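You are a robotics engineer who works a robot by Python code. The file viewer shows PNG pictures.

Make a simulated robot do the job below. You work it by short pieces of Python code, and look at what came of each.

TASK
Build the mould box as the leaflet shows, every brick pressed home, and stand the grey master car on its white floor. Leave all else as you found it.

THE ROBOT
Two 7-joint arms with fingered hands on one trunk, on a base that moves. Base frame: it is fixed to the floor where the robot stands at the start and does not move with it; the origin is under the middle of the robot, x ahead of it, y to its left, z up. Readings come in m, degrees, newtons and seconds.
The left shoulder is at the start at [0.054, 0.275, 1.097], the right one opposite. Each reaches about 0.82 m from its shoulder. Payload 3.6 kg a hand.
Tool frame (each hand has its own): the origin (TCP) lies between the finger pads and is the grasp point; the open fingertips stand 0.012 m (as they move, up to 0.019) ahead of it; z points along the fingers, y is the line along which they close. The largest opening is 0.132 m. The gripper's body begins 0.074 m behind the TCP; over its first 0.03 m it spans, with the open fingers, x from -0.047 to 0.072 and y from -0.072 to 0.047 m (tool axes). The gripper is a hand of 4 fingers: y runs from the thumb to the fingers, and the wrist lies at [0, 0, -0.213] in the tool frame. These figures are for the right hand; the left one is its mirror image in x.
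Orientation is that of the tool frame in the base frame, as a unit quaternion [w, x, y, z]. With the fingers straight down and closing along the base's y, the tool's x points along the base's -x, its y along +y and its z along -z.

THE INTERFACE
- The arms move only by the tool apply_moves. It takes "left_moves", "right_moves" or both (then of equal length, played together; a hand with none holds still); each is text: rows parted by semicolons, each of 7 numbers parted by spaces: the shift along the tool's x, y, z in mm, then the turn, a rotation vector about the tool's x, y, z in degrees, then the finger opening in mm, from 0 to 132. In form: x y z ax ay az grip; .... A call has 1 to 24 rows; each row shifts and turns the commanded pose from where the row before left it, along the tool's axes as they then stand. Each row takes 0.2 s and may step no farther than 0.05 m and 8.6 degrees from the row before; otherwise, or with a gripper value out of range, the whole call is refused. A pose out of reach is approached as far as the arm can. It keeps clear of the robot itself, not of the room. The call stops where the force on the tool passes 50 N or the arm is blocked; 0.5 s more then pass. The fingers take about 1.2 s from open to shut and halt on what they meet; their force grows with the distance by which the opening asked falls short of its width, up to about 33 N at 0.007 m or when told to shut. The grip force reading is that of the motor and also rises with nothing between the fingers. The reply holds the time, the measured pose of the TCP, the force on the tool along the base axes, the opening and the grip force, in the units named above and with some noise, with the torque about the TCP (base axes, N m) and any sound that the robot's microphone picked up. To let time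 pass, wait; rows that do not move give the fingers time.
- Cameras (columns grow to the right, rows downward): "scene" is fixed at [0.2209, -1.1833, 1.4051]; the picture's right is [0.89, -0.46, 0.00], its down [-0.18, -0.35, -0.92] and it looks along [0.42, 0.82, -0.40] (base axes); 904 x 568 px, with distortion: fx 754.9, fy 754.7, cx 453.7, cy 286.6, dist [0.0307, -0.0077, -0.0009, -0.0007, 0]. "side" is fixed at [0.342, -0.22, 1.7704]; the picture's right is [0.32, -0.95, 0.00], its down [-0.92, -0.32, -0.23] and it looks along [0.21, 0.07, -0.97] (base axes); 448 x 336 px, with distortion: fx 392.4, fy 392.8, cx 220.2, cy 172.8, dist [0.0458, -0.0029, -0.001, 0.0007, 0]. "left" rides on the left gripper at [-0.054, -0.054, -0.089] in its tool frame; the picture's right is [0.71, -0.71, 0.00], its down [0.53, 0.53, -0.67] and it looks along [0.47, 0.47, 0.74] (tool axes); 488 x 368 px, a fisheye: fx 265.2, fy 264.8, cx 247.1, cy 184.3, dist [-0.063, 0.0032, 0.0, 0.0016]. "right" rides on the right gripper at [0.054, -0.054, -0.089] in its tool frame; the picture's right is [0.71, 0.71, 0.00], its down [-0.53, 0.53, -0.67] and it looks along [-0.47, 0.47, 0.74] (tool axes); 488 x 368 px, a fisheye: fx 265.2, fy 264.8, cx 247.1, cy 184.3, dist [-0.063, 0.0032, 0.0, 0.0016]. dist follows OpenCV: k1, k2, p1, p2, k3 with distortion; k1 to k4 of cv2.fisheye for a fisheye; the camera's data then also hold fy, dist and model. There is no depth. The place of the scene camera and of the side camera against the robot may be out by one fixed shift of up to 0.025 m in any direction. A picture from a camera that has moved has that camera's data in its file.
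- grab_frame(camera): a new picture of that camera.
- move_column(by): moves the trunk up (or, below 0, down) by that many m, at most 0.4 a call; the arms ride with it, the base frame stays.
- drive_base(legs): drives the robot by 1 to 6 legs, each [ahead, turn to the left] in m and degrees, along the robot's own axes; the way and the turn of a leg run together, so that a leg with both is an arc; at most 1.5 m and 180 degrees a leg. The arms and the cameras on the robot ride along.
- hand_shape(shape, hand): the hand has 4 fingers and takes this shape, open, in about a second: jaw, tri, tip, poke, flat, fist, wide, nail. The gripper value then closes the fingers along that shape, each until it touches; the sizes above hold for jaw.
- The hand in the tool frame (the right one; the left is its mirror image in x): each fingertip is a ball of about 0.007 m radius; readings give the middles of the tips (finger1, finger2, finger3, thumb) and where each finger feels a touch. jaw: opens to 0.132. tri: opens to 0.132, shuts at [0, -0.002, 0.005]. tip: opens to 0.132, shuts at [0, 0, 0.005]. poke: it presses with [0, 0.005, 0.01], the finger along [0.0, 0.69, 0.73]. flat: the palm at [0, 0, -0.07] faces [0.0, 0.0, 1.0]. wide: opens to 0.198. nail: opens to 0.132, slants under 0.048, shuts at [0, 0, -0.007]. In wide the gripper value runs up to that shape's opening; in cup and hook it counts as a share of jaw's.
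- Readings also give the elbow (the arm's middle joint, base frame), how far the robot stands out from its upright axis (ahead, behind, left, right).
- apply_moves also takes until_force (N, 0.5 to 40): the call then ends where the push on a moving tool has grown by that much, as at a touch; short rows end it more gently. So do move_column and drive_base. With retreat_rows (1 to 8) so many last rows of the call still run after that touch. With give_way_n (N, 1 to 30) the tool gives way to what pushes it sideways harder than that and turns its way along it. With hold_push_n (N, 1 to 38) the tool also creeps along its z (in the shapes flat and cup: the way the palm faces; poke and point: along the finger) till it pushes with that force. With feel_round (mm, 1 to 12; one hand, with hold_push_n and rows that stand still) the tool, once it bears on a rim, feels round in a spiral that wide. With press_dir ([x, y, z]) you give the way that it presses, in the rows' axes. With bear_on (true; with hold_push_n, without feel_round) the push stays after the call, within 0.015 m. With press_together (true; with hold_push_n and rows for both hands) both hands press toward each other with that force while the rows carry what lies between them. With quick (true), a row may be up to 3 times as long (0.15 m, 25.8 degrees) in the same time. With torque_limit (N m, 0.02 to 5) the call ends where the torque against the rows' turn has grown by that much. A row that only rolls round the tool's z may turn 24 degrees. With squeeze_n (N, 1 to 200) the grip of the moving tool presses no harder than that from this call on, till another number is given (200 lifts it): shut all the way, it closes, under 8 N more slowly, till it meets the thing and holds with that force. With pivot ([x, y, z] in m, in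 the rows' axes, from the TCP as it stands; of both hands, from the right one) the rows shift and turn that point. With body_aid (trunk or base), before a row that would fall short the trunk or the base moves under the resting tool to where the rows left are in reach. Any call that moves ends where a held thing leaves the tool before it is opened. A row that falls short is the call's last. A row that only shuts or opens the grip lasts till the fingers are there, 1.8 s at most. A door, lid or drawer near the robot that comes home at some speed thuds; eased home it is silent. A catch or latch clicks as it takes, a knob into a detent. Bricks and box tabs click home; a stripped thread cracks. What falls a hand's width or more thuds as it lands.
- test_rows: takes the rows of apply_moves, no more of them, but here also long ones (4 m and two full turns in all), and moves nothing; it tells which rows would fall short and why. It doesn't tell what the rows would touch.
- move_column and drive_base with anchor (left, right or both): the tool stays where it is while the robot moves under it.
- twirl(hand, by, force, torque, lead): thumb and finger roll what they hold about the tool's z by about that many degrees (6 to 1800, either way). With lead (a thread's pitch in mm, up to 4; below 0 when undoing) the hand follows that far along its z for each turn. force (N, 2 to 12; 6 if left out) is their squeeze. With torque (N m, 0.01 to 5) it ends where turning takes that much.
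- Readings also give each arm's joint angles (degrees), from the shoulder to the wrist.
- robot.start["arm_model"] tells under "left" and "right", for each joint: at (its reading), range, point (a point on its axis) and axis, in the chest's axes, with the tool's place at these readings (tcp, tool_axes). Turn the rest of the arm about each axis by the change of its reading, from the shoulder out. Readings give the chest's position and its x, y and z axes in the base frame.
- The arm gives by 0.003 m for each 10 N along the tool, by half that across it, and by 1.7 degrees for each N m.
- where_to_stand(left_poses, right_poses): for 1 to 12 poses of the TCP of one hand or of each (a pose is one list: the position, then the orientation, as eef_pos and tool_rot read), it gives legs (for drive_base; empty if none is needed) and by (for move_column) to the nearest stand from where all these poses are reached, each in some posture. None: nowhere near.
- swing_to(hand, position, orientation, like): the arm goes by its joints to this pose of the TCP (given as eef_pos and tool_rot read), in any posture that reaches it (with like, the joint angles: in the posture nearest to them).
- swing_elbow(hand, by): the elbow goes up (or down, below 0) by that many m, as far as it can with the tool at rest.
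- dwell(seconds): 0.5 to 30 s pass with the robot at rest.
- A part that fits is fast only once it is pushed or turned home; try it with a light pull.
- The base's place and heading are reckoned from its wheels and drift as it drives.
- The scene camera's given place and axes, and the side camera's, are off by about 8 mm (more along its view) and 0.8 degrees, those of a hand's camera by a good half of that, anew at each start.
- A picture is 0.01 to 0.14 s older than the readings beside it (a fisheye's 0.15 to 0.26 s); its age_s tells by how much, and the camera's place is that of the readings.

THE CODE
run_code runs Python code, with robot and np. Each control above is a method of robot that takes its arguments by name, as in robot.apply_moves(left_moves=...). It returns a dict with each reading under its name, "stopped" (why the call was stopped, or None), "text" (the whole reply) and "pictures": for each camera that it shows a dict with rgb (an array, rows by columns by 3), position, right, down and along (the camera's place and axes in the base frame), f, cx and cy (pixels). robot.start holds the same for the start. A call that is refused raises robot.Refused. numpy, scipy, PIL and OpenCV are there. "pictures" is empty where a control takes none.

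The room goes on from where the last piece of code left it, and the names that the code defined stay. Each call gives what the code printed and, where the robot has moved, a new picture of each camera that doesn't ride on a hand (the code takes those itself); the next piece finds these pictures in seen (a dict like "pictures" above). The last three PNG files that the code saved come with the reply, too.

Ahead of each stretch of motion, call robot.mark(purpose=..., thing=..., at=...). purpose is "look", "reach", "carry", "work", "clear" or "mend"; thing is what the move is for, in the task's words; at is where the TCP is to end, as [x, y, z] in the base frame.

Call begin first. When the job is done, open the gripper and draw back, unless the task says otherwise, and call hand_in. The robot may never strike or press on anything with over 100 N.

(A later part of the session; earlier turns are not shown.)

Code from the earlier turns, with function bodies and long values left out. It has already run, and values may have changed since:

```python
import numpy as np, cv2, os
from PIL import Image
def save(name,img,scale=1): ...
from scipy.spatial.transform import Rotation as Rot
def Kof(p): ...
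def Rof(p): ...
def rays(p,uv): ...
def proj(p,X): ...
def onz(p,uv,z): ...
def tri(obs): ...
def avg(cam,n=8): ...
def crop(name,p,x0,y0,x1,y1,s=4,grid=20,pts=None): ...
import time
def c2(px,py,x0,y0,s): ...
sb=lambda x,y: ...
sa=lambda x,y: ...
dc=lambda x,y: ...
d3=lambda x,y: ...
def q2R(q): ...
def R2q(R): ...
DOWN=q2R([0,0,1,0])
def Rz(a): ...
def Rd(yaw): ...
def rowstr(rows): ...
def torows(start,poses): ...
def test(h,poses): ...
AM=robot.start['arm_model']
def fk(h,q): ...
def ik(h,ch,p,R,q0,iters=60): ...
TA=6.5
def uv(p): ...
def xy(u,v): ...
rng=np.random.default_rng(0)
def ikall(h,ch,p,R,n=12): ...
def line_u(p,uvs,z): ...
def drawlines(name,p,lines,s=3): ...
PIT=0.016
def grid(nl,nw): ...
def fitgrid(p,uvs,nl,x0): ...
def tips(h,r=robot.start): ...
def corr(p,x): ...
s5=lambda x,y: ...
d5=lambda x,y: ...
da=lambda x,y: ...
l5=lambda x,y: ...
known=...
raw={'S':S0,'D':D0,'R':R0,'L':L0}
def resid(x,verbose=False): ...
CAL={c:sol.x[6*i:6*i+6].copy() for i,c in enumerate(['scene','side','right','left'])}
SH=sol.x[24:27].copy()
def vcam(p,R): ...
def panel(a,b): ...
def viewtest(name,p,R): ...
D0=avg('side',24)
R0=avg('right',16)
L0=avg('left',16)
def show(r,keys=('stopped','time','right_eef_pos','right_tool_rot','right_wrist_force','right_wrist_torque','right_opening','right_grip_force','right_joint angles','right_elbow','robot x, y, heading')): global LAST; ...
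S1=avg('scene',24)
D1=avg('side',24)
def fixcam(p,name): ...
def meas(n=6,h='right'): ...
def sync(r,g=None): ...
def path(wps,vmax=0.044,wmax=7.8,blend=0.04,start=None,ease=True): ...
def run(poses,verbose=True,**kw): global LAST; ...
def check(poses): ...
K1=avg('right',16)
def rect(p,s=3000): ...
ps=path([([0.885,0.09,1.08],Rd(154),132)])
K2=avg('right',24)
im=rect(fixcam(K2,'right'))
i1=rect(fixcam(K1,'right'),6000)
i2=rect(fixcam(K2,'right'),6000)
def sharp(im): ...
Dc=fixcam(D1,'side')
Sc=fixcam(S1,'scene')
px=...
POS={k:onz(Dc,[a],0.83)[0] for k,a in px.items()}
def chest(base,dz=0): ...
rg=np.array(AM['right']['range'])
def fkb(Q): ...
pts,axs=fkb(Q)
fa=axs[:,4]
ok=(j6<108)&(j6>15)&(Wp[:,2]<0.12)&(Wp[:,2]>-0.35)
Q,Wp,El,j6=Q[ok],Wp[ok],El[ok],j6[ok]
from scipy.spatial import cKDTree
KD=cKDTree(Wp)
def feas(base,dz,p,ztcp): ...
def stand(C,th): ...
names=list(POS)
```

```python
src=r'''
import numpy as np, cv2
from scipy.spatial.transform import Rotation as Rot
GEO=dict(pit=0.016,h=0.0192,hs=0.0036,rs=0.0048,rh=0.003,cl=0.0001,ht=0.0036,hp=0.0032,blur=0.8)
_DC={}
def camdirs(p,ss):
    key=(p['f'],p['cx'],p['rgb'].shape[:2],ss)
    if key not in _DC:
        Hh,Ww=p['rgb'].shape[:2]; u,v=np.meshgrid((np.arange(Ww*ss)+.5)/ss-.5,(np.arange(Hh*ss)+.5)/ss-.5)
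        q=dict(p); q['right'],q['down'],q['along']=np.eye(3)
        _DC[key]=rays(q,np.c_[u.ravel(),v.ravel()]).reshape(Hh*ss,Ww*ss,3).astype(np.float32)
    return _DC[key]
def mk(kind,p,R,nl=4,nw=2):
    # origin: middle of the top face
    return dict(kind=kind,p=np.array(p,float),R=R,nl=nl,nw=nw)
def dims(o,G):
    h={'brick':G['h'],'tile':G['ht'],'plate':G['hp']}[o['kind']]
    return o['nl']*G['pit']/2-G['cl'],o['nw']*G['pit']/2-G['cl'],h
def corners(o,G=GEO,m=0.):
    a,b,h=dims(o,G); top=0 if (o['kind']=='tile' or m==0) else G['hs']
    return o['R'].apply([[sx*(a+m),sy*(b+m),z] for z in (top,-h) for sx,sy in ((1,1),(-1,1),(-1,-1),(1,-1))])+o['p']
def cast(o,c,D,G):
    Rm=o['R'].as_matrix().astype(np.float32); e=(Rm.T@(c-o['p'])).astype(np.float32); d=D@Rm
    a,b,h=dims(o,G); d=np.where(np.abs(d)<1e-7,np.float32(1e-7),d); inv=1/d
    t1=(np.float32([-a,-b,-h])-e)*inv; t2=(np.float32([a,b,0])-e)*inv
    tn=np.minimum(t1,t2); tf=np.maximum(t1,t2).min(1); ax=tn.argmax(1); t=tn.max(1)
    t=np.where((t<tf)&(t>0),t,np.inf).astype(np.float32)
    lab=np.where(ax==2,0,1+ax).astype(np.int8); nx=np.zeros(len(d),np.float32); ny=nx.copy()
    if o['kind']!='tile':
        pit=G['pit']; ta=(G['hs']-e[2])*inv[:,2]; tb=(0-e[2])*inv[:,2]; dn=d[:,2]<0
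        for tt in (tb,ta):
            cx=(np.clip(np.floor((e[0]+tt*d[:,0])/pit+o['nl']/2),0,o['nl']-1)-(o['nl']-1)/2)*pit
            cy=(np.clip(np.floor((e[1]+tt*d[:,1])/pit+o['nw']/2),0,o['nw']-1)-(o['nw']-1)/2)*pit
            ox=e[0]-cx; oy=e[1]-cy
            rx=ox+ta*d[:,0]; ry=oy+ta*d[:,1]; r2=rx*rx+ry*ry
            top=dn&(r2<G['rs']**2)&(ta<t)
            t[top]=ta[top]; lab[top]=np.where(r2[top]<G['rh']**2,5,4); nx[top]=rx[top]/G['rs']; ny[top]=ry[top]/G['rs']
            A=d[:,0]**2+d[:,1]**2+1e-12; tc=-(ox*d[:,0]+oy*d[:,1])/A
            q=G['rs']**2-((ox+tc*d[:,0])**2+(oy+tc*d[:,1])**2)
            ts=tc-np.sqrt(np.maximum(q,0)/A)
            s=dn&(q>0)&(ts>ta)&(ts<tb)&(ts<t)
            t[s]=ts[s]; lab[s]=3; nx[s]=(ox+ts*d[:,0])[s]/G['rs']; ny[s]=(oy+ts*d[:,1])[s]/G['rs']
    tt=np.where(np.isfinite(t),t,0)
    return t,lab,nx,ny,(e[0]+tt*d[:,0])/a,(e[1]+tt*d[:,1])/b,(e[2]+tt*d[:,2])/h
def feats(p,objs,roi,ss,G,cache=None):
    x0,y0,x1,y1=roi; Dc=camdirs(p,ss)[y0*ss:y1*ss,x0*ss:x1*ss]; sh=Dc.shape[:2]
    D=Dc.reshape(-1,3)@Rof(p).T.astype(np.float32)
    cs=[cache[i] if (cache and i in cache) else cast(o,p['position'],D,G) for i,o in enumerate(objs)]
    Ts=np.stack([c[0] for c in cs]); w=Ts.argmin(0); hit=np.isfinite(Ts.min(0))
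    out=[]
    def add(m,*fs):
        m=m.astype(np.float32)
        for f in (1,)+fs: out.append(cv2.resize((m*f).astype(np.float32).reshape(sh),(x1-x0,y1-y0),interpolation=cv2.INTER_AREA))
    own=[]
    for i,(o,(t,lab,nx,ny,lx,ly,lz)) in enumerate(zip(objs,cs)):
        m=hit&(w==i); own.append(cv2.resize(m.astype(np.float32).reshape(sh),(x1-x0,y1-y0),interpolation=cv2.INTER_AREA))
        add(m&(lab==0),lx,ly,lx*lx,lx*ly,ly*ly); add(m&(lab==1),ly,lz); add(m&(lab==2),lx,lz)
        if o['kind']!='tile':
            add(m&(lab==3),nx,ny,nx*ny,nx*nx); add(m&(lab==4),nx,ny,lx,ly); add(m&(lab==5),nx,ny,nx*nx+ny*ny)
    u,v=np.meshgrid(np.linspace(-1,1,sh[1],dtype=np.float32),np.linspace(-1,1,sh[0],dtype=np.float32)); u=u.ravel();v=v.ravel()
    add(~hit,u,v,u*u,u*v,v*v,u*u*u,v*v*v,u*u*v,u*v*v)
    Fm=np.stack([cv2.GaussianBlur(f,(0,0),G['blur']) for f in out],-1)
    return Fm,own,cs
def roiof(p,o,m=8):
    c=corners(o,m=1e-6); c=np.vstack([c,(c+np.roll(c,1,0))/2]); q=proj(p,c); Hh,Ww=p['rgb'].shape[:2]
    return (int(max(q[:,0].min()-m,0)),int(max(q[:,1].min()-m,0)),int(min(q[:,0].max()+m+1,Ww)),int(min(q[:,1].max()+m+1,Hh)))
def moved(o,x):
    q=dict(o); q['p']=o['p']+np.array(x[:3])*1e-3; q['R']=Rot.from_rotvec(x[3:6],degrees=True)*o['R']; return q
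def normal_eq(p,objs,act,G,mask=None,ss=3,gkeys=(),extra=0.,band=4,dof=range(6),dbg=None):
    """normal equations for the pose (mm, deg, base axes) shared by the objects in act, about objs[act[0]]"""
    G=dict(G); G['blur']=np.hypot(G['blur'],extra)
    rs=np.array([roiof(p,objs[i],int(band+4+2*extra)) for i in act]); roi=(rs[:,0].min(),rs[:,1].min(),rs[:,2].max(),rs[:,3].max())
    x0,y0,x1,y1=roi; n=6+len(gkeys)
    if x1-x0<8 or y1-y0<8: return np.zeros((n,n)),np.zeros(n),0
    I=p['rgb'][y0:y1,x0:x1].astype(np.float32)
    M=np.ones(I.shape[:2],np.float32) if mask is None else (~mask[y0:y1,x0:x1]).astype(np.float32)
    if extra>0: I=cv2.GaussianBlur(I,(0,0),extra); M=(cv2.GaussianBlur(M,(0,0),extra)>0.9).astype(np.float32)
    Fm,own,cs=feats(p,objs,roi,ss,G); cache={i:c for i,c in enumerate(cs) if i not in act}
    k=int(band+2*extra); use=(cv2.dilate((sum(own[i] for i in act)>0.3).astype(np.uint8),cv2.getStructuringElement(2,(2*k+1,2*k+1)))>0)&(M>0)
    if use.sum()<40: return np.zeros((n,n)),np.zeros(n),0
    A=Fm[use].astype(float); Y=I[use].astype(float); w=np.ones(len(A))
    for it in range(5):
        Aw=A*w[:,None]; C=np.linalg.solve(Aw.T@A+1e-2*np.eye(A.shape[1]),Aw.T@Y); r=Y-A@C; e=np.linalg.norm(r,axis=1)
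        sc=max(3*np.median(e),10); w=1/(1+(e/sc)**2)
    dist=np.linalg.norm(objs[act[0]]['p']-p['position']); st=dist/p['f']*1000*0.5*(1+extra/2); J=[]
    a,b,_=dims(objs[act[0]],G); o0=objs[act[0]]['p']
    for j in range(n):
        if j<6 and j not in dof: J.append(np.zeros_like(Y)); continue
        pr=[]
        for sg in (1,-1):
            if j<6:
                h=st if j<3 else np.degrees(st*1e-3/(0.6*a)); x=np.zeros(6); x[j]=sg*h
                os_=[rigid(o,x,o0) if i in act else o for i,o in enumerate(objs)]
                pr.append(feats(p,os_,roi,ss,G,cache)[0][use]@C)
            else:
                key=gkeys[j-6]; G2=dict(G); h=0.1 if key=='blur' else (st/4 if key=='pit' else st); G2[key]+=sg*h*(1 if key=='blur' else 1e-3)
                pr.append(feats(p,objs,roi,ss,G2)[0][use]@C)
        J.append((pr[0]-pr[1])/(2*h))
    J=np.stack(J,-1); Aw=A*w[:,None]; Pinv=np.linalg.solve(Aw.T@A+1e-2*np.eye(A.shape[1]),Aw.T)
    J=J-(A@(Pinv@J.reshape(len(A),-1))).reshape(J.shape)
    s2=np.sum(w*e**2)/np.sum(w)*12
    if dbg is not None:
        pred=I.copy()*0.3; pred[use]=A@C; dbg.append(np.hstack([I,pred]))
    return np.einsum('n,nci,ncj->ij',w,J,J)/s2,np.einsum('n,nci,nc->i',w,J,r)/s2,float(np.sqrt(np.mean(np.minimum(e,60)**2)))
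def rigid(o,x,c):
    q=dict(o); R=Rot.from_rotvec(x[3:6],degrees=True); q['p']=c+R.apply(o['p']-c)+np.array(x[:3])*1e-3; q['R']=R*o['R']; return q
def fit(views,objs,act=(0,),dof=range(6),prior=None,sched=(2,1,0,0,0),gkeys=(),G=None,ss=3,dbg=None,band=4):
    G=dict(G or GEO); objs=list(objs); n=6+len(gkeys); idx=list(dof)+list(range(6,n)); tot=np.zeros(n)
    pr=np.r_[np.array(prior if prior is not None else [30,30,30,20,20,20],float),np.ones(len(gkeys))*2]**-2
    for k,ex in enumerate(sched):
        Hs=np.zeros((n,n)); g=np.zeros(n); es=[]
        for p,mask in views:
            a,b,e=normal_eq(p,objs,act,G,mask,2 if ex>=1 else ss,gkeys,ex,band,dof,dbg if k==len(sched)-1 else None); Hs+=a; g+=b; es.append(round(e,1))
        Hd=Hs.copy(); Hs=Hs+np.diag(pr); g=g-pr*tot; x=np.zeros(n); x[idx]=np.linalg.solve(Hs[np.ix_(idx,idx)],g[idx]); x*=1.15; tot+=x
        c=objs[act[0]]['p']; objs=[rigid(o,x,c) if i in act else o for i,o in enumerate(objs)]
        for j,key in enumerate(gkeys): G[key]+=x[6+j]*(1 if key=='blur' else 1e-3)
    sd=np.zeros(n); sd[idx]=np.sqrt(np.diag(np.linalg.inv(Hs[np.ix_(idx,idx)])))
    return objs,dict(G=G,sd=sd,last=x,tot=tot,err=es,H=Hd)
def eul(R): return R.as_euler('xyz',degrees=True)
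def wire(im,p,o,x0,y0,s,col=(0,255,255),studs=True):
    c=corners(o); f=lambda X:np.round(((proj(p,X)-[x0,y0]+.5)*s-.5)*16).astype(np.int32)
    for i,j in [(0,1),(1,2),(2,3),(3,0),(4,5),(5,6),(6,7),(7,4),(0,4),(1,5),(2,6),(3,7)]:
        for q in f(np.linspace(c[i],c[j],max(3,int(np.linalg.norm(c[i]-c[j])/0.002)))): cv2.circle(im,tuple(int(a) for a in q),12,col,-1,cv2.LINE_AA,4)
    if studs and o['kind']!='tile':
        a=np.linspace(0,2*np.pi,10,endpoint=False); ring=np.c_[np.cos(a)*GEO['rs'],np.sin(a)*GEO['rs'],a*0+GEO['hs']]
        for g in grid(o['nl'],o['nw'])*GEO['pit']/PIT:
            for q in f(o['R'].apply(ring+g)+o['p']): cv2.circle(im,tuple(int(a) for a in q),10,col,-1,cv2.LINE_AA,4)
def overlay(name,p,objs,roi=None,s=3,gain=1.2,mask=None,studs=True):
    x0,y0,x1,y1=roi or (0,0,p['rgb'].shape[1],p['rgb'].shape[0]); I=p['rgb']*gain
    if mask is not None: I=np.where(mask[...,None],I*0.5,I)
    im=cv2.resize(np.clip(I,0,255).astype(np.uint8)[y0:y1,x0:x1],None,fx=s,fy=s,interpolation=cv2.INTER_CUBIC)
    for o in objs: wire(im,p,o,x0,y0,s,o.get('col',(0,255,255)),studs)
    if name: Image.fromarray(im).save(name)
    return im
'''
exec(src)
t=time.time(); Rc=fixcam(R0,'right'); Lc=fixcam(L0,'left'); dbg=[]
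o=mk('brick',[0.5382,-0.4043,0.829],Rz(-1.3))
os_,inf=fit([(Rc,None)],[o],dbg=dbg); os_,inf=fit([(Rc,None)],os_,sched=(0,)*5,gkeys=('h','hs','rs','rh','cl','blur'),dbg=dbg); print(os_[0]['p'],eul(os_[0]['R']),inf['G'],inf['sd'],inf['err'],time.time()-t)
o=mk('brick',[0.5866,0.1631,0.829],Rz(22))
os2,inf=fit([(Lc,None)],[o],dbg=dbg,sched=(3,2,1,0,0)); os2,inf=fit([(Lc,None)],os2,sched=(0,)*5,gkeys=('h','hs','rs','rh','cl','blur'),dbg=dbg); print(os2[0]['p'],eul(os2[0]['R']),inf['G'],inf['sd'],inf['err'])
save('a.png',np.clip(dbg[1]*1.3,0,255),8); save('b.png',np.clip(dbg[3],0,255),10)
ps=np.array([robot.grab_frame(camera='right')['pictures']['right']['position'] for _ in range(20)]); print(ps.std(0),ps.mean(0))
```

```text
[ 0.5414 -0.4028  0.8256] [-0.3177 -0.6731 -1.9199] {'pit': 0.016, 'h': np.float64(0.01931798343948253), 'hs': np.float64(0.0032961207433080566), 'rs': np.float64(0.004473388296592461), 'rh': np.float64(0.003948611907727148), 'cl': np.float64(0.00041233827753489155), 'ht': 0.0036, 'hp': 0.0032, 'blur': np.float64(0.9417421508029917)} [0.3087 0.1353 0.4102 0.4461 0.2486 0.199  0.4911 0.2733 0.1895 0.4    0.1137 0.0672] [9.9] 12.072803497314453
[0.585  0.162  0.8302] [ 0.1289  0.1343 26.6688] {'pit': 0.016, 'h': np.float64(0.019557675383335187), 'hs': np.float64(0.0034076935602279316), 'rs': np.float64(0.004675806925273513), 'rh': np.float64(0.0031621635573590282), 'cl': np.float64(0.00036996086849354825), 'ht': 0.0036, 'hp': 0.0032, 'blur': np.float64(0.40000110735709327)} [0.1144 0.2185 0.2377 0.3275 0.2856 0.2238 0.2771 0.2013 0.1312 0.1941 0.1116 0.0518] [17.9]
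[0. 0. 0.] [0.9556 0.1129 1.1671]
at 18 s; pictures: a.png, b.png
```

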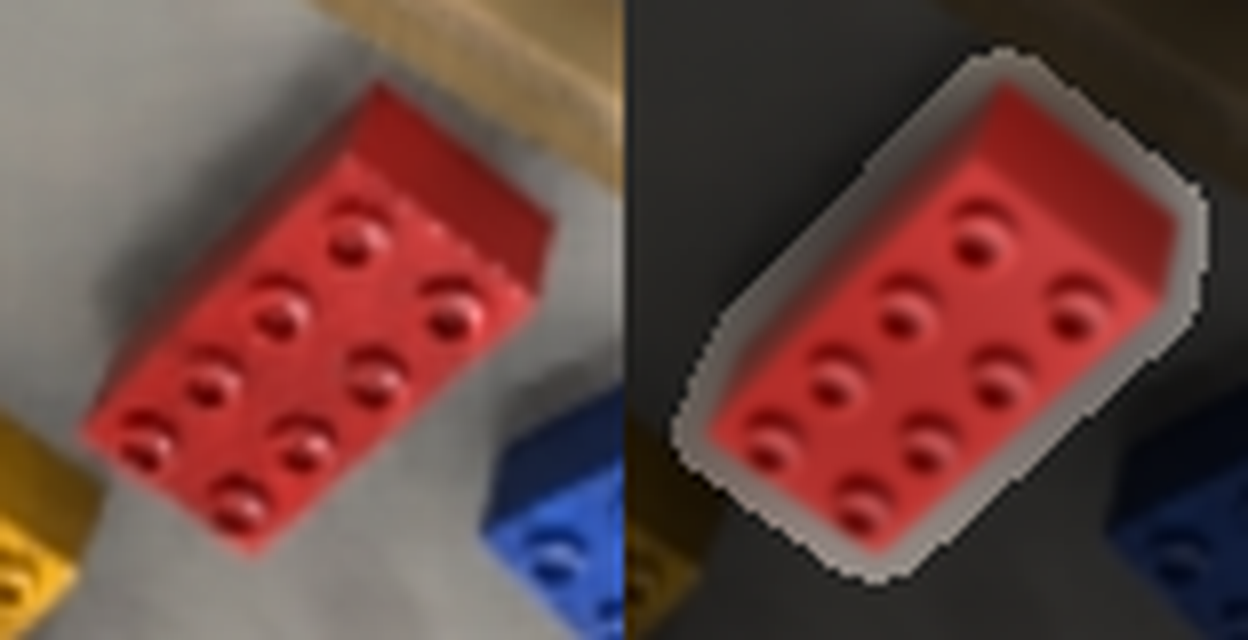

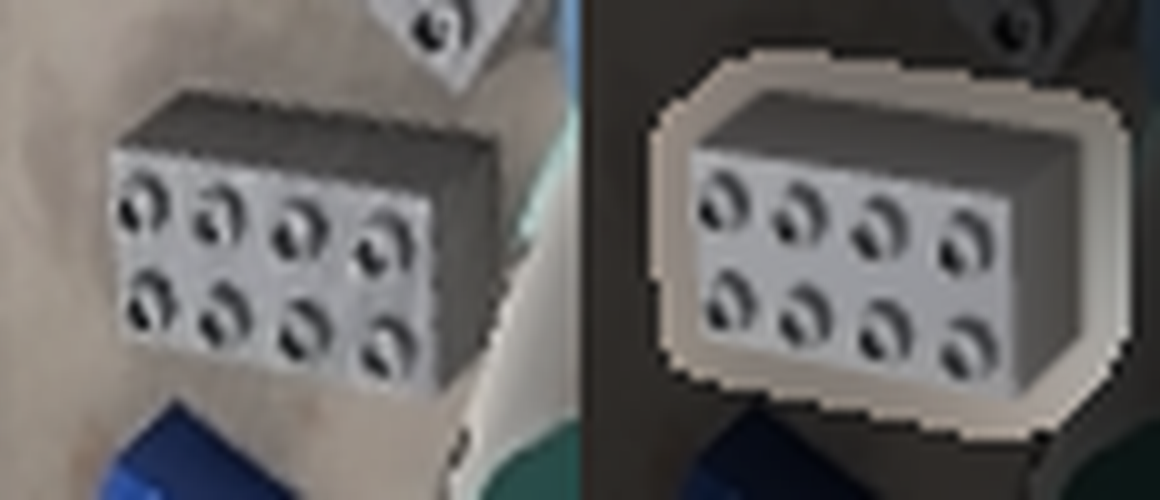

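```python
GEO.update(h=0.0192,hs=0.0034,rs=0.0047,rh=0.0032,cl=0.0002,blur=0.85)
ends={'r4a':((360,150),(495,158)),'r4b':((290,285),(415,340)),'r6a':((527,340),(542,545)),'b6a':((108,435),(330,410)),'g4a':((128,535),(192,660)),'y4a':((660,165),(735,280)),'y6':((480,650),(550,865)),'b6b':((782,718),(728,935)),'y4b':((715,995),(872,1045)),'b4b':((930,1000),(1080,935)),'r4c':((682,1085),(635,1235)),'r4d':((960,1078),(985,1240)),'b4a':((420,1070),(558,1150)),'t1':((283,765),(304,915))}
ends={k:[dc(*a) for a in v] for k,v in ends.items()}
ends.update({k:[da(*a) for a in v] for k,v in {'b4c':((190,565),(325,608)),'b4d':((380,625),(520,672)),'g4b':((628,645),(637,788)),'g6':((733,760),(940,855))}.items()}); ends['r6b']=[(28,134),(66,135)]
ZT=0.809
OB={}
for k,e in ends.items():
    z=ZT+(0.0036 if k[0]=='t' else 0.0192); a,b=onz(Dc,e,z); d=b-a
    OB[k]=mk('tile' if k[0]=='t' else 'brick',(a+b)/2,Rz(np.degrees(np.arctan2(d[1],d[0]))),6 if '6' in k else 4)
OB['plate']=mk('plate',[0.8516,-0.4295,ZT+0.0032],Rz(4.3),10,8)
crop('a.png',S1,215,225,345,325,10,grid=10)
overlay('b.png',Dc,OB.values(),(0,20,420,240),3,studs=False)
overlay('c.png',Sc,OB.values(),(215,225,700,500),3,studs=False)
```

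```text
at 18 s; pictures: a.png, b.png, c.png
```

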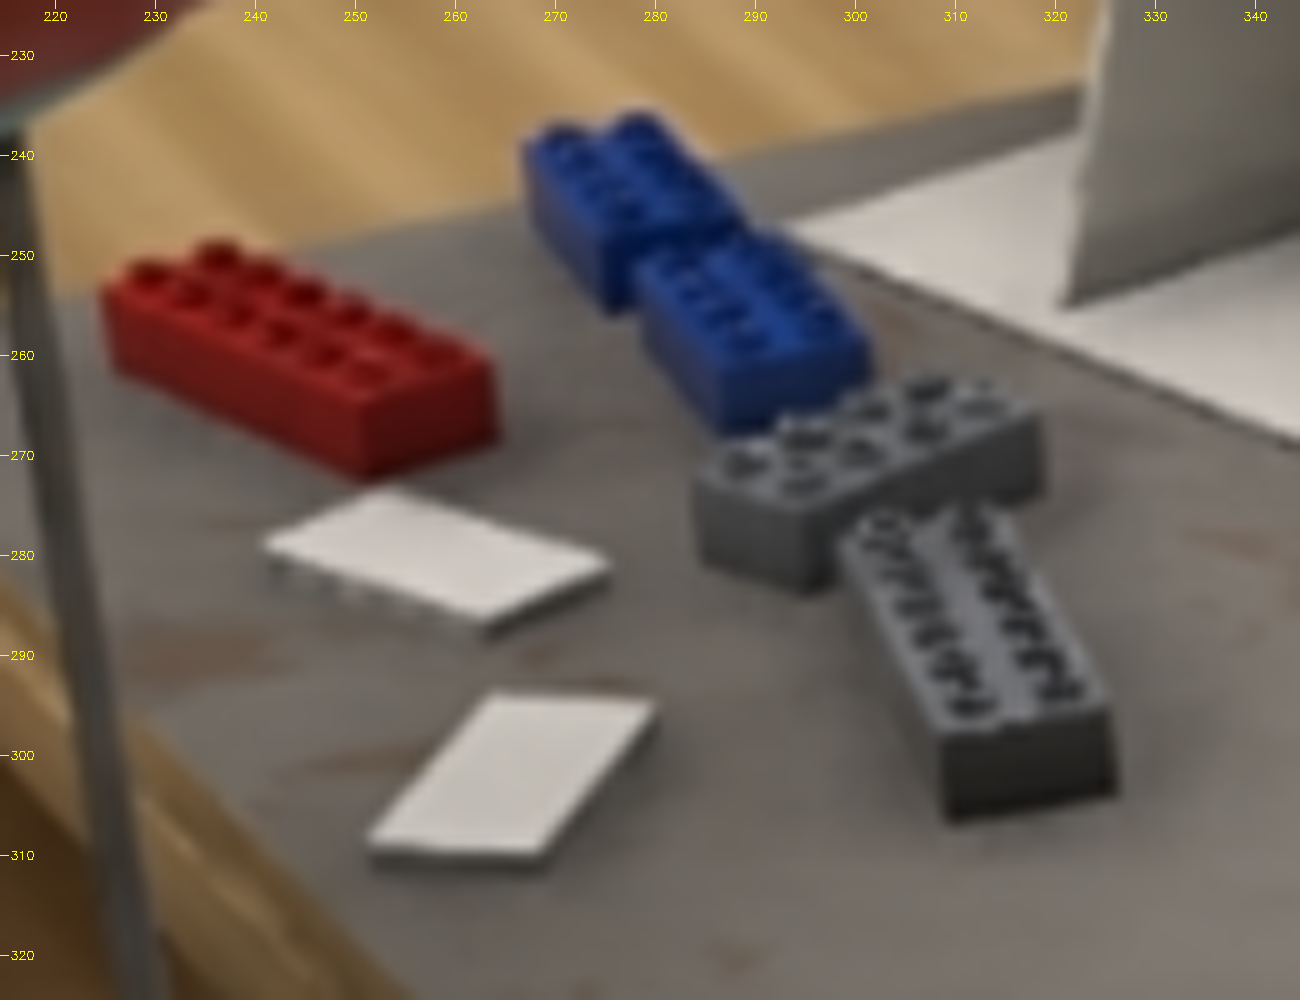

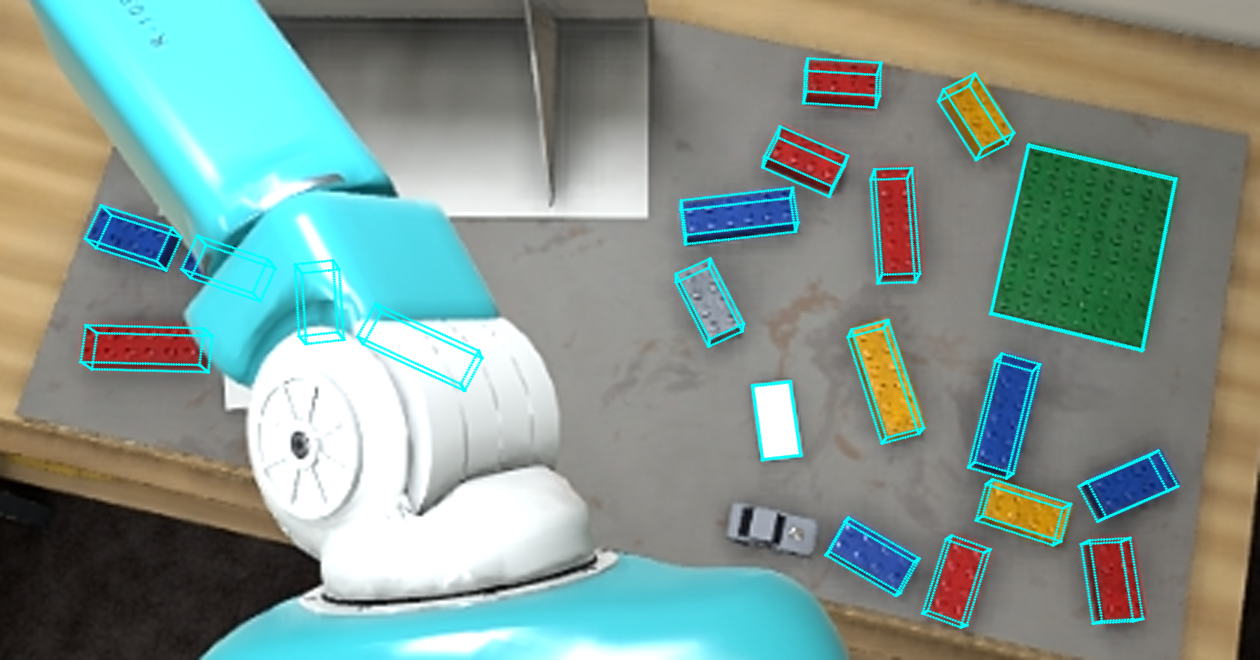

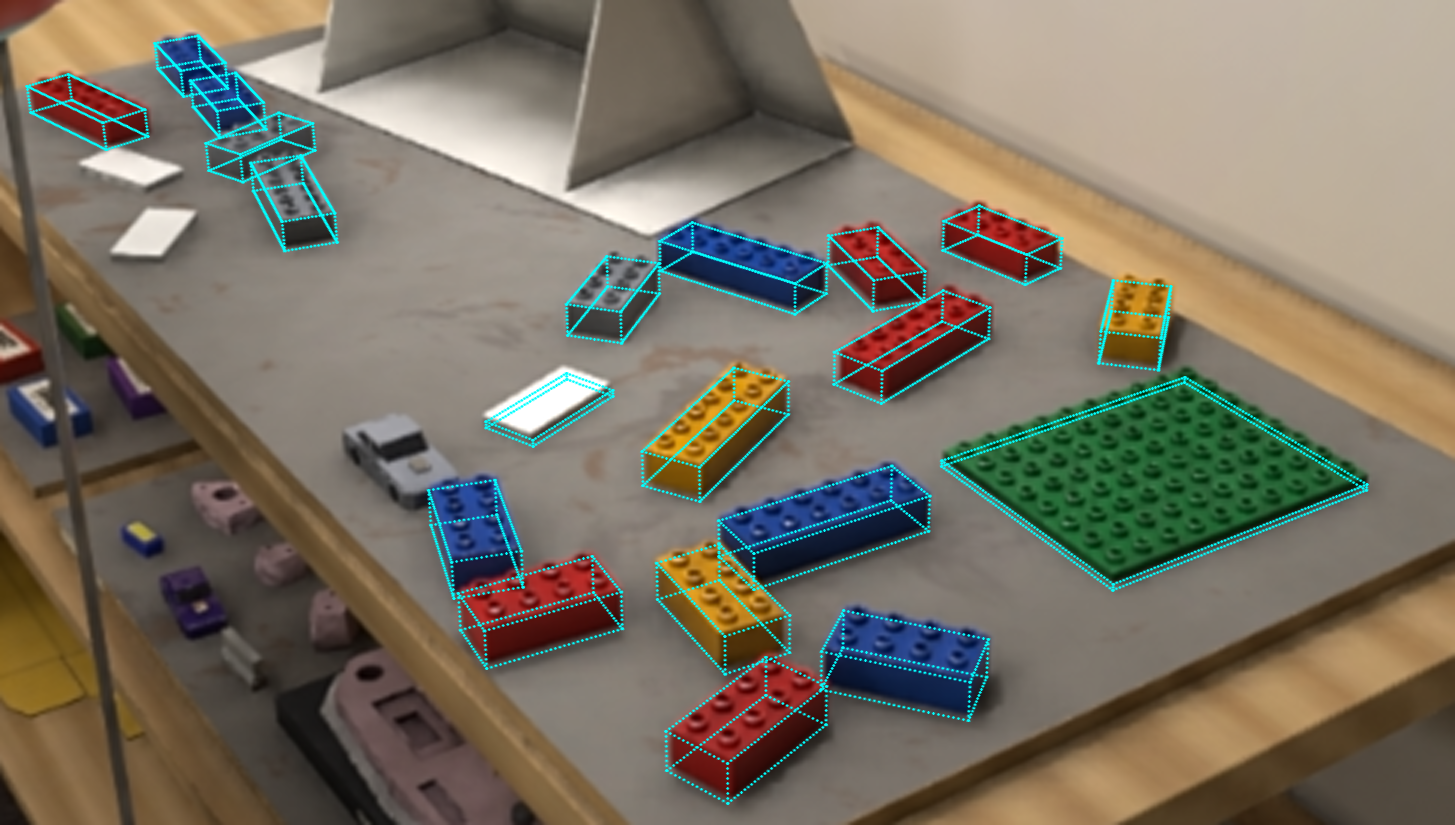

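```python
s10=lambda x,y:c2(x,y,215,225,10)
for k,cs_ in {'t3':[(262,542),(485,622),(610,567),(385,488)],'t2':[(368,842),(545,852),(657,703),(492,692)]}.items():
    c=onz(Sc,[s10(*a) for a in cs_],ZT+0.0064); print(k,[np.linalg.norm(c[i]-c[i-1]) for i in range(4)])
    d=(c[1]-c[0]+c[2]-c[3]) if k=='t3' else (c[2]-c[1]+c[3]-c[0])
    OB[k]=mk('tile',c.mean(0),Rz(np.degrees(np.arctan2(d[1],d[0]))))
OB['t1']['p'][2]=ZT+0.0064
GEO['ht']=0.0034
def near(p,k,names):
    a=roiof(p,OB[k],6); out=[]
    for n in names:
        if n==k: continue
        b=roiof(p,OB[n],0)
        if b[0]<a[2] and b[2]>a[0] and b[1]<a[3] and b[3]>a[1] and b[2]>b[0] and b[3]>b[1]: out.append(n)
    return out
MEAS=[]
def observe(p,cam,k,mask=None,stand=0,names=None,sched=(1.5,0.7,0,0),add=True,raw=None,prior=(10,10,10,4,4,10),dbg=None):
    nb=near(p,k,names or list(OB))
    os_,inf=fit([(p,mask)],[OB[k]]+[OB[n] for n in nb],prior=prior,sched=sched,dbg=dbg)
    m=dict(k=k,cam=cam,stand=stand,used={a:p[a] for a in ('position','right','down','along')},raw={a:raw[a] for a in ('position','right','down','along')} if raw else None,o=os_[0],H=inf['H'],err=inf['err'],tot=inf['tot'],last=inf['last'])
    if add: MEAS.append(m)
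    return m
t=time.time(); Dc0=fixcam(D0,'side')
for k in OB:
    m=observe(Sc,'scene',k,raw=S1); print(k,np.round(m['tot'],1),m['err'],end=' | ')
    if k in('t2','t3'): print(); continue
    m=observe(Dc if k=='r6b' else Dc0,'side',k,raw=D0); print(np.round(m['tot'],1),m['err'])
print(time.time()-t)
```

```text
t3 [np.float64(0.03170578041166494), np.float64(0.06497798662349585), np.float64(0.03142630576724951), np.float64(0.06604959467682796)]
t2 [np.float64(0.06459587727651843), np.float64(0.03253854999057543), np.float64(0.0637200759039858), np.float64(0.03196047475610365)]
r4a [-0.2  1.6  1.  -0.9  1.2 -1.8] [12.7] | [-1.3 -0.8 -0.3 -0.8 -1.9 -1.2] [11.6]
r4b [ 1.9  0.6  1.6 -0.4  1.   0.1] [9.6] | [ 0.8 -0.8 -0.1 -2.8 -3.3 -0.4] [11.8]
r6a [ 2.8  0.6  1.3 -0.8  0.1  1.2] [11.2] | [ 0.3 -1.3  2.  -1.9 -2.1  0.7] [9.0]
b6a [ 0.2  2.3  1.3  0.6 -0.4  1.1] [15.0] | [-0.6  0.2 -1.2  0.6 -4.5  0.4] [12.2]
g4a [-0.6 -0.7  2.4 -0.5 -0.6  0.2] [10.6] | [-1.2  0.   0.1 -0.1  0.6 -0. ] [13.3]
y4a [ 0.6 -0.5  2.7 -0.5 -0.8 -1.9] [16.4] | [ 1.1 -1.7 -1.7  1.3 -1.1 -1.2] [11.2]
y6 [-0.2 -0.6  2.6 -0.7 -0.5  1.4] [13.2] | [-0.6  0.5  2.6 -1.3 -1.1  1.1] [12.6]
b6b [-0.2 -0.2  2.4 -0.4  0.3 -0.3] [10.5] | [ 1.4 -1.7 -2.6 -0.9 -0.7 -0.4] [10.3]
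y4b [-0.5  1.8  0.9 -0.1 -0.7 -2.1] [11.4] | [-2.1  0.8  3.4  0.2  0.6 -1.8] [12.5]
b4b [ 1.   0.3  1.8 -0.  -0.7 -0.7] [10.3] | [ 0.8 -0.3 -0.2 -3.6 -1.5 -0.5] [8.2]
r4c [ 0.5  1.1  1.1  0.7  0.2 -0.2] [9.3] | [ 0.6 -1.2 -1.5 -0.4 -1.2  0.2] [10.5]
r4d [ 1.8  1.2  0.3 -0.3 -0.5  0.9] [9.4] | [ 1.5 -1.7 -0.7 -4.3  0.1  0.3] [12.2]
b4a [ 0.8  2.4  1.   0.3  0.2 -0.9] [16.0] | [ 0.4  1.4 -0.2  1.1  1.7 -1.1] [11.0]
t1 [-0.6  2.   0.3  0.8 -0.3 -0.2] [9.4] | [ 0.4  0.3 -2.5 -2.   2.5 -0.1] [19.9]
b4c [-0.1 -0.8  1.  -1.   1.5 -1.4] [9.4] | [-0.8  1.4 -2.8  0.8 -1.7 -1.1] [12.1]
b4d [ 0.5  5.2 -0.8  0.1 -0.5 -0.9] [13.7] | [-0.4  2.5 -3.  -0.5 -2.7 -0.9] [13.4]
g4b [-0.3 -1.1  1.8  0.2  0.1  0.1] [10.3] | [-1.3 -2.1  3.1 -0.4  0.2  0.2] [13.8]
g6 [ 0.7  3.2  0.5  0.  -0.3 -0.5] [9.7] | [-1.4 -0.2  1.8  0.3  1.2 -0.3] [15.9]
r6b [ 2.3  0.5  0.8 -1.3  0.9  0.5] [8.2] | [ 0.4  1.5 -0.1 -0.9 -2.   0.9] [18.3]
plate [ 0.7  1.1  3.   0.3 -0.3 -0.4] [14.2] | [ 1.1 -0.8  2.7 -0.3 -0.1 -0.3] [9.2]
t3 [ 0.1  3.1 -1.2  1.3 -1.3  3.3] [8.6] | 
t2 [-0.6  0.1 -0.5  1.6  0.9 -1.9] [8.2] | 
57.23522448539734
at 18 s; pictures: none, as the robot has not moved
```

```python
def polymask(polys,s=2.5,x0=0,y0=0,dil=2):
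    m=np.zeros((368,488),np.uint8)
    for pl in polys: cv2.fillPoly(m,[np.round(np.array(pl)/s-.5+[x0,y0]).astype(np.int32)],1)
    m=cv2.dilate(m,cv2.getStructuringElement(2,(2*dil+1,2*dil+1)))>0
    u,v=np.meshgrid(np.arange(488),np.arange(368))
    return m|(np.hypot(u-244,v-184)>268)
MJ=polymask([[(200,190),(235,140),(275,122),(310,145),(315,190),(287,230),(287,345),(270,385),(340,660),(360,735),(190,745),(160,600),(143,390),(175,300),(190,240)],[(348,570),(380,543),(415,565),(430,745),(345,745)],[(850,165),(890,118),(940,135),(972,190),(985,280),(1020,400),(985,530),(945,715),(920,790),(740,730),(755,580),(790,548),(815,545),(865,385),(853,335),(872,270)],[(165,920),(170,780),(200,740),(420,735),(600,712),(750,730),(950,820),(960,920)]])
ML=polymask([[(210,180),(250,128),(310,120),(340,160),(312,260),(315,400),(400,770),(440,850),(240,850),(160,560),(145,430),(195,270)]])
PAR=dict(scene=CAL['scene'].copy(),side=CAL['side'].copy(),right=CAL['right'].copy(),left=CAL['left'].copy(),sh=SH.copy(),z=np.array([ZT+0.002,0.0064,0.0032]),st1=np.zeros(3))
STC={1:np.array([0.1966,-0.2494,0])}
def standT(s,par=None):
    par=par or PAR
    if s==0: return Rz(0),np.zeros(3)
    x=par['st%d'%s]; R=Rz(x[2]); return R,STC[s]-R.apply(STC[s])+[x[0],x[1],0]
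def fixcam(p,name,stand=0,par=None):
    par=par or PAR
    q=corr(p,par[name])
    if name in('scene','side'): q['position']=q['position']+par['sh']
    elif stand:
        R,t=standT(stand,par); q['position']=R.apply(q['position'])+t
        for a in ('right','down','along'): q[a]=R.apply(q[a])
    return q
for k in OB: OB[k]['p'][2]+=0.002
for k in ('r4c','b4a','t1','y4b','y6'):
    m=observe(fixcam(R0,'right'),'right',k,MJ,raw=R0,sched=(2,1,0,0,0)); print(k,np.round(m['tot'],1),m['err'])
for k in ('g4b','g6','b4d','b4c','t2'):
    m=observe(fixcam(L0,'left'),'left',k,ML,raw=L0,sched=(2,1,0,0,0)); print(k,np.round(m['tot'],1),m['err'])
overlay('a.png',fixcam(K2,'right'),OB.values(),(350,60,488,280),5,mask=MJ,studs=False)
overlay('b.png',fixcam(R0,'right'),OB.values(),None,3,mask=MJ,studs=False)
```

```text
r4c [ 4.2  3.  -4.8 -0.4 -0.5 -0.9] [9.6]
b4a [ 1.5  2.8 -0.6 -0.6 -0.6 -1.7] [12.3]
t1 [-5.3 -3.7  3.6  0.5  0.6  0.5] [8.1]
y4b [-2.1  1.5  0.4 -0.3 -1.  -2. ] [9.7]
y6 [ 1.3  1.6 -1.   0.8  0.6  1.2] [9.3]
g4b [-0.9 -1.2 -0.5 -0.6 -0.1  0.3] [19.3]
g6 [-0.4  0.5 -0.9 -0.1 -0.5 -0.3] [22.7]
b4d [-0.9  0.9 -2.2 -0.4 -0.3 -0.8] [16.8]
b4c [-0.6  0.4 -3.3 -0.9 -0.5 -1.6] [19.3]
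t2 [-0.4 -0.7 -1.7  0.1  1.3 -0.6] [18.8]
at 18 s; pictures: a.png, b.png
```

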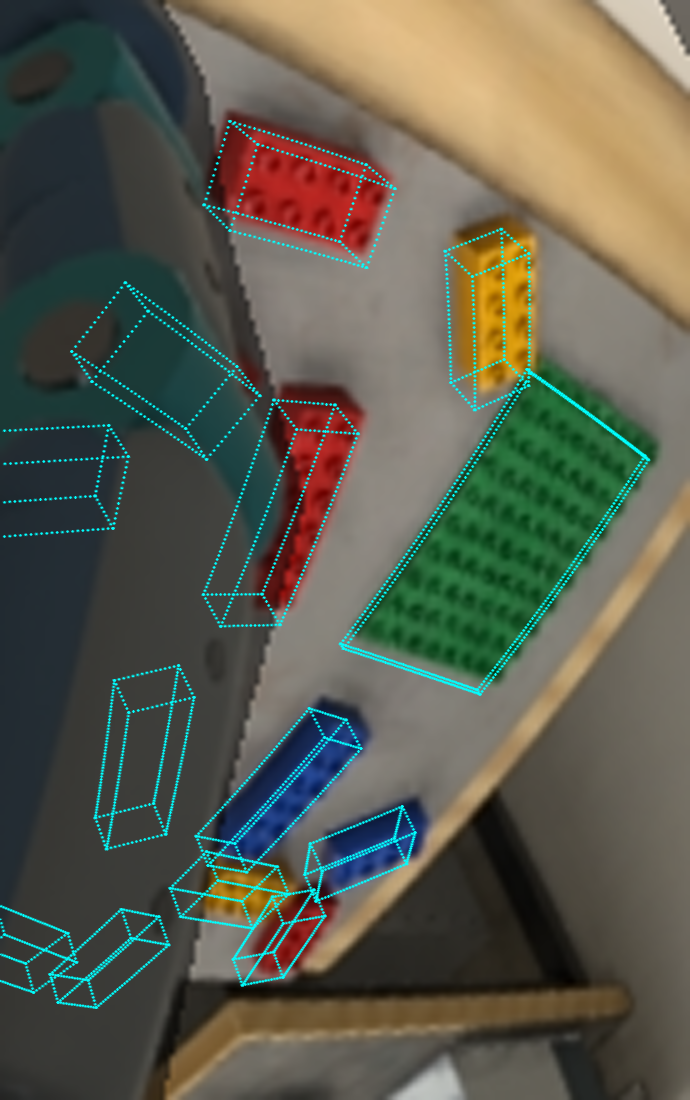

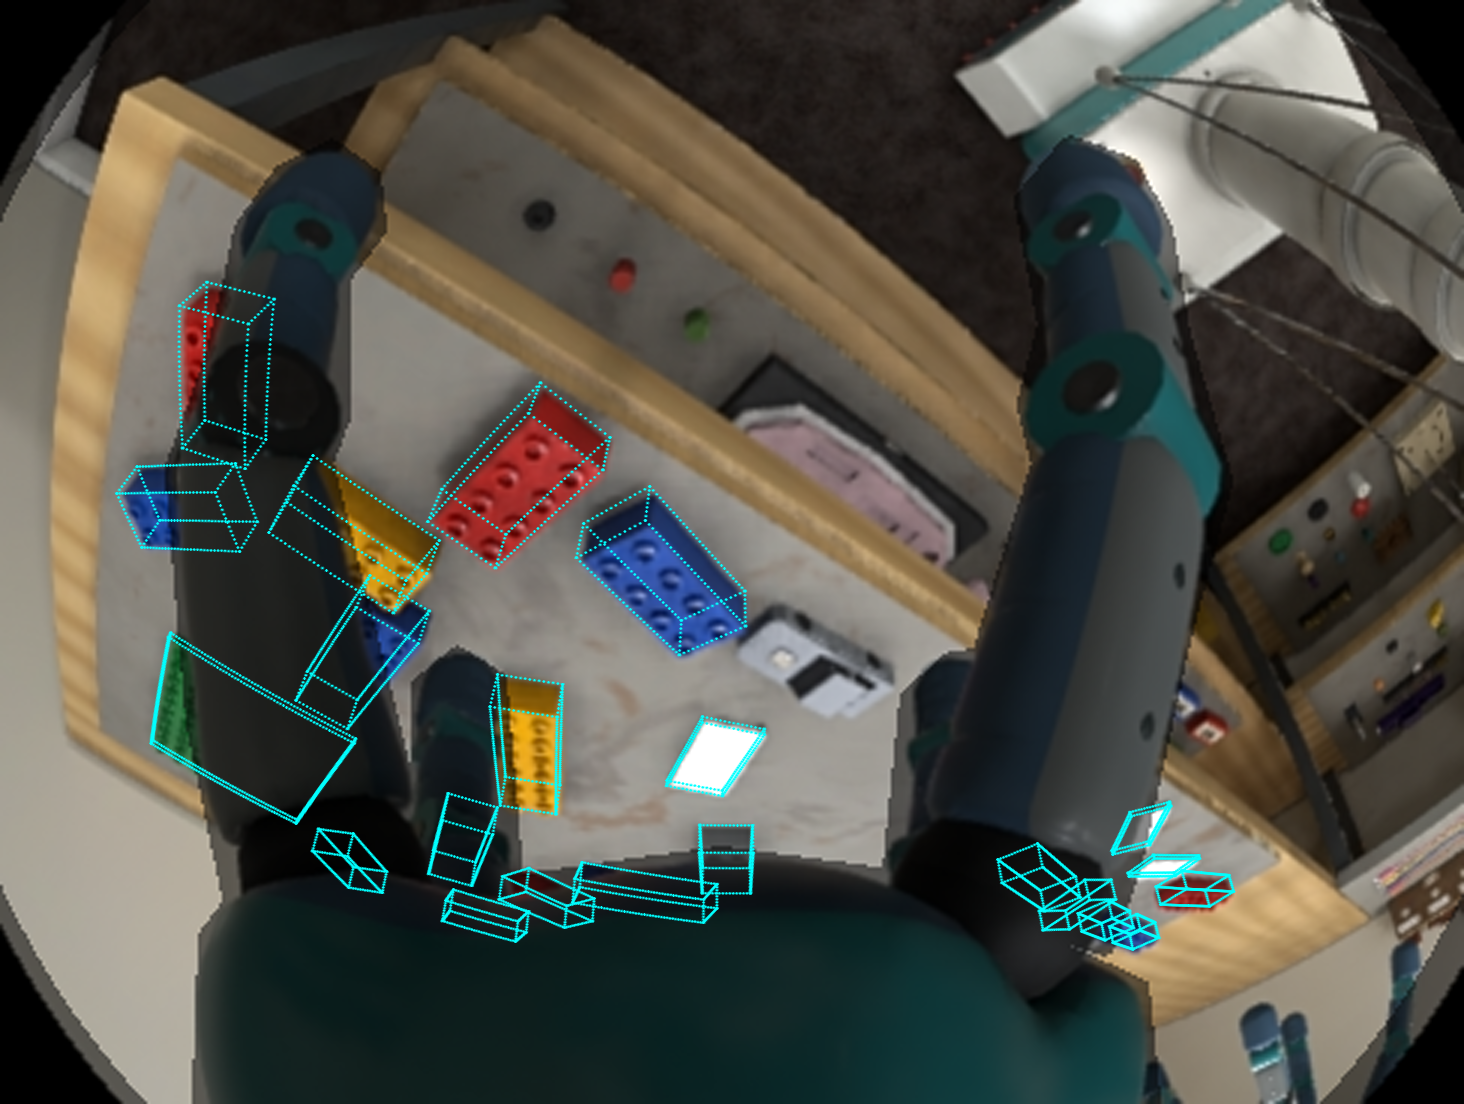

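```python
for k in ('r4a','y4a','plate','b6b','b4b'):
    m=observe(fixcam(K2,'right',1),'right',k,MJ,stand=1,raw=K2,sched=(3,2,1,0,0),prior=(15,15,15,3,3,8)); print(k,np.round(m['tot'],1),m['err'])
m=observe(fixcam(R0,'right'),'right','r6b',MJ,raw=R0,sched=(2,1,0,0),prior=(15,15,15,3,3,8)); print(np.round(m['tot'],1),m['err'])
from scipy.sparse import lil_matrix
ZLEV={}
def ztop(k,par):
    if k in ZLEV: return par['z'][0]+par['z'][2]+ZLEV[k]
    return par['z'][0]+(0.0192 if OB[k]['kind']=='brick' else par['z'][1] if OB[k]['kind']=='tile' else par['z'][2])
XTRA=[]
def ba(verbose=True):
    keys=list(PAR); names=sorted({m['k'] for m in MEAS}); vs=[]
    for m in MEAS:
        if m['cam'] in('right','left'):
            key=(m['cam'],)+tuple(np.round(m['raw']['position'],5))
            if key not in vs: vs.append(key)
            m['v']=vs.index(key)
        w,V=np.linalg.eigh(np.linalg.inv(np.linalg.inv(m['H'][:6,:6]+1e-4*np.eye(6))+np.diag([.15,.15,.15,.15,.15,.1])**2)); m['L']=(V*np.sqrt(np.maximum(w,0))).T
    ln=[len(PAR[k]) for k in keys]; n0=sum(ln); n1=n0+3*len(names)
    sc={k:np.array([1e-3]*3+[1]*3) for k in ('scene','side','right','left')}; sc.update(sh=np.ones(3)*1e-3,z=np.ones(3)*1e-3)
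    for k in keys:
        if k.startswith('st'): sc[k]=np.array([1e-3,1e-3,1])
    x0=np.concatenate([PAR[k]/sc[k] for k in keys]+[[OB[k]['p'][0]*1e3,OB[k]['p'][1]*1e3,eul(OB[k]['R'])[2]] for k in names]+[np.zeros(6*len(vs))])
    def unpack(x):
        par={}; i=0
        for k,l in zip(keys,ln): par[k]=x[i:i+l]*sc[k]; i+=l
        return par,x[n0:n1].reshape(-1,3),x[n1:].reshape(-1,6)
    def res(x,split=False):
        par,O,V=unpack(x)
        r=[par['scene']/([.008]*3+[.6]*3),par['side']/([.008]*3+[.6]*3),par['right']/([.004]*3+[.5]*3),par['left']/([.004]*3+[.5]*3),par['sh']/.015]+[par[k]/[.02,.02,1.5] for k in keys if k.startswith('st')]+[(V/([.4]*3+[.1]*3)).ravel()]
        cs={c:fixcam(raw[c],n,0,par) for c,n in zip('SDRL',['scene','side','right','left'])}
        r.append(np.concatenate([(proj(cs[c],X)[0]-a)/s/1.3 for c,X,a,s in known]))
        for f in XTRA: r.append(np.atleast_1d(f(par)))
        rm=[]; cc={}
        for m in MEAS:
            key=(m['cam'],m.get('v'),m['stand'])
            if key not in cc:
                q=fixcam(m['raw'],m['cam'],m['stand'],par)
                if 'v' in m: q=corr(q,V[m['v']]*([1e-3]*3+[1]*3))
                cc[key]=(q['position'],Rof(q))
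            cp,cR=cc[key]; o=O[names.index(m['k'])]; T_=Rof(m['used'])@cR.T
            pp=T_@(np.array([o[0]*1e-3,o[1]*1e-3,ztop(m['k'],par)])-cp)+m['used']['position']
            a=np.radians(o[2]); E=T_@np.array([[np.cos(a),-np.sin(a),0],[np.sin(a),np.cos(a),0],[0,0,1]])@m.setdefault('Rm',m['o']['R'].as_matrix()).T
            rm.append(m['L']@np.r_[(pp-m['o']['p'])*1e3,np.degrees([E[2,1]-E[1,2],E[0,2]-E[2,0],E[1,0]-E[0,1]])/2])
        if split: return r,rm
        return np.concatenate(r+rm)
    x=x0.copy()
    for it in range(4):
        r=res(x); J=np.stack([(res(x+np.eye(len(x))[j]*1e-3)-r)/1e-3 for j in range(len(x))],1) if it in(0,2) else J
        w=1/(1+(r/3)**2); Hs=J.T@(J*w[:,None])+1e-6*np.eye(len(x)); x=x-np.linalg.solve(Hs,J.T@(w*r))
    par,O,V=unpack(x); sd=np.sqrt(np.diag(np.linalg.inv(Hs))); PAR.update(par)
    for k,o in zip(names,O): OB[k]['p']=np.array([o[0]*1e-3,o[1]*1e-3,ztop(k,par)]); OB[k]['R']=Rz(o[2])
    r,rm=res(x,True)
    if verbose:
        i=0
        for k,l in zip(keys,ln): print(k,np.round(PAR[k]/sc[k],2),'+-',np.round(sd[i:i+l],2)); i+=l
        print('rms',np.sqrt(np.mean(np.concatenate(rm)**2)),[(m['k'],m['cam'],round(float(np.linalg.norm(a)),1)) for m,a in zip(MEAS,rm) if np.linalg.norm(a)>6])
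        print('views',np.round(V,2))
t=time.time(); ba(); print(time.time()-t)
for k,o in OB.items(): print(k,o['p'],round(eul(o['R'])[2],1))
```

```text
r4a [ 2.6  1.  -3.4 -0.3 -0.8  0.1] [7.5]
y4a [ 7.4  0.9 -1.4 -0.6 -0.6 -0.9] [10.6]
plate [ 9.1 -1.4  1.1 -0.7 -0.2  0.8] [8.8]
b6b [10.2  1.4  1.6  1.6 -0.8  1.3] [7.8]
b4b [14.9  6.1  5.6  0.8  0.3  0.6] [17.1]
[ 2.6  2.3  3.5 -0.9  1.1  0.5] [12.1]
scene [ 1.99  0.43  3.3  -0.58 -0.26  0.54] +- [5.48 5.35 5.37 0.02 0.13 0.06]
side [ 1.46  2.84  1.36  0.27 -0.05 -0.44] +- [5.36 5.47 5.34 0.09 0.06 0.14]
right [ 5.82  4.13 -3.55 -0.13  0.76 -0.33] +- [0.79 0.72 0.98 0.1  0.14 0.14]
left [-2.01 -2.37  5.75 -0.07 -0.1   0.02] +- [0.85 0.85 1.09 0.2  0.19 0.17]
sh [  4.36  -2.05 -13.98] +- [5.47 5.37 5.39]
z [810.09   5.5    5.16] +- [0.87 0.21 0.22]
st1 [-6.65  9.48 -1.02] +- [1.74 2.71 0.16]
rms 1.5003832779430313 [('r4c', 'right', 9.3), ('t1', 'right', 15.3), ('y4b', 'right', 6.1)]
views [[ 0.06 -0.38  0.32  0.07  0.01 -0.03]
 [ 0.01 -0.12 -0.04  0.01  0.   -0.  ]
 [-0.    0.42 -0.47 -0.07  0.01  0.02]]
1.4202473163604736
r4a [ 0.9243 -0.1888  0.8293] -75.8
r4b [ 0.8454 -0.1814  0.8293] -96.3
r6a [ 0.8148 -0.2726  0.8293] -158.2
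b6a [ 0.7768 -0.1424  0.8293] -62.9
g4a [ 0.6945 -0.1451  0.8293] -135.2
y4a [ 0.9335 -0.309   0.8293] -134.3
y6 [ 0.6777 -0.3042  0.8293] -144.3
b6b [ 0.6816 -0.4051  0.8293] -178.1
y4b [ 0.6079 -0.4401  0.8293] -91.1
b4b [ 0.6584 -0.5142  0.8293] -47.6
r4c [ 0.538  -0.4054  0.8293] 178.5
r4d [ 0.5799 -0.5214  0.8293] -155.9
b4a [ 0.5349 -0.3357  0.8293] -102.7
t1 [ 0.6177 -0.2295  0.8156] -153.9
b4c [0.5859 0.3322 0.8293] -90.1
b4d [0.5874 0.2477 0.8293] -90.5
g4b [0.5857 0.1637 0.8293] -153.6
g6 [0.577  0.0705 0.8293] -96.3
r6b [0.5024 0.2821 0.8293] -71.0
plate [ 0.8521 -0.4297  0.8152] 4.0
t3 [0.5041 0.1808 0.8156] -61.7
t2 [0.4922 0.0742 0.8156] 55.5
at 18 s; pictures: none, as the robot has not moved
```

```python
STAND=1
def toRob(p,R=None):
    Rs,t=standT(STAND); q=Rs.inv().apply(np.array(p)-t)
    return q if R is None else (q,Rs.inv()*R)
def toW(p,R=None):
    Rs,t=standT(STAND); q=Rs.apply(np.array(p))+t
    return q if R is None else (q,Rs*R)
def W(p,yaw,g): return (*toRob(p,Rd(yaw)),g)
def yawof(R): return eul(R*DOWN.inv())[2]
tp=OB['t3']['p']
wp=[([0.80,0.11,1.135],Rd(148),132),([0.60,0.155,1.12],Rd(132),132),W([tp[0],tp[1],0.885],118.3,132)]
ps=path(wp); print(len(ps),check(ps))
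robot.mark(purpose='reach',thing='white floor tile',at=[float(v) for v in wp[-1][0]])
r=robot.hand_shape(shape='nail',hand='right'); print(r['right_fingertips'],r['right_opening'])
r=run(ps); print(r['right_fingertips'])
A1=avg('right',12)
overlay('a.png',fixcam(A1,'right',1),OB.values(),None,2.5,studs=False)
```

```text
15 right hand would fall short: row 4, 5, 6, 7, 8 (row 4: joint 2 at its end (1 is at the shoulder); short by 0.008 m and 1.0 degrees; another posture of the arm reaches the last pose; with body_aid the robot looks for a place from which the rows are in reach)
[[0.0923, 0.0, -0.0067], [0.0008, 0.0716, 0.005], [-0.0941, -0.0002, -0.0084], [-0.0004, -0.0728, 0.0051]] 0.1323
{'stopped': None, 'time': 20.2, 'right_eef_pos': [0.7802, 0.1153, 1.1301], 'right_tool_rot': [0.0, 0.957, -0.291, 0.001], 'right_wrist_force': [-0.5, -0.5, 0.1], 'right_wrist_torque': [0.03, 0.04, 0.02], 'right_opening': 0.1317, 'right_grip_force': 0.2, 'right_joint angles': [25.2, 146.7, -90.2, 106.5, -33.6, 46.8, 2.6], 'right_elbow': [0.6484, -0.0704, 1.524], 'robot x, y, heading': [0.1966, -0.2494, 116.9]}
['right hand out of reach, approached as far as the arm can: row 4 (row 4: joint 2 at its end (1 is at the shoulder); short by 0.008 m and 1.0 degrees)', "right joints allow a turn about the tool's z of: [170.0, -180.0]", 'stops so far: 1']
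[[0.096, 0.0003, -0.0101], [0.0008, 0.0716, 0.005], [-0.0924, -0.0004, -0.0065], [-0.0004, -0.0728, 0.0051]]
at 20 s; pictures: scene, side, a.png
```

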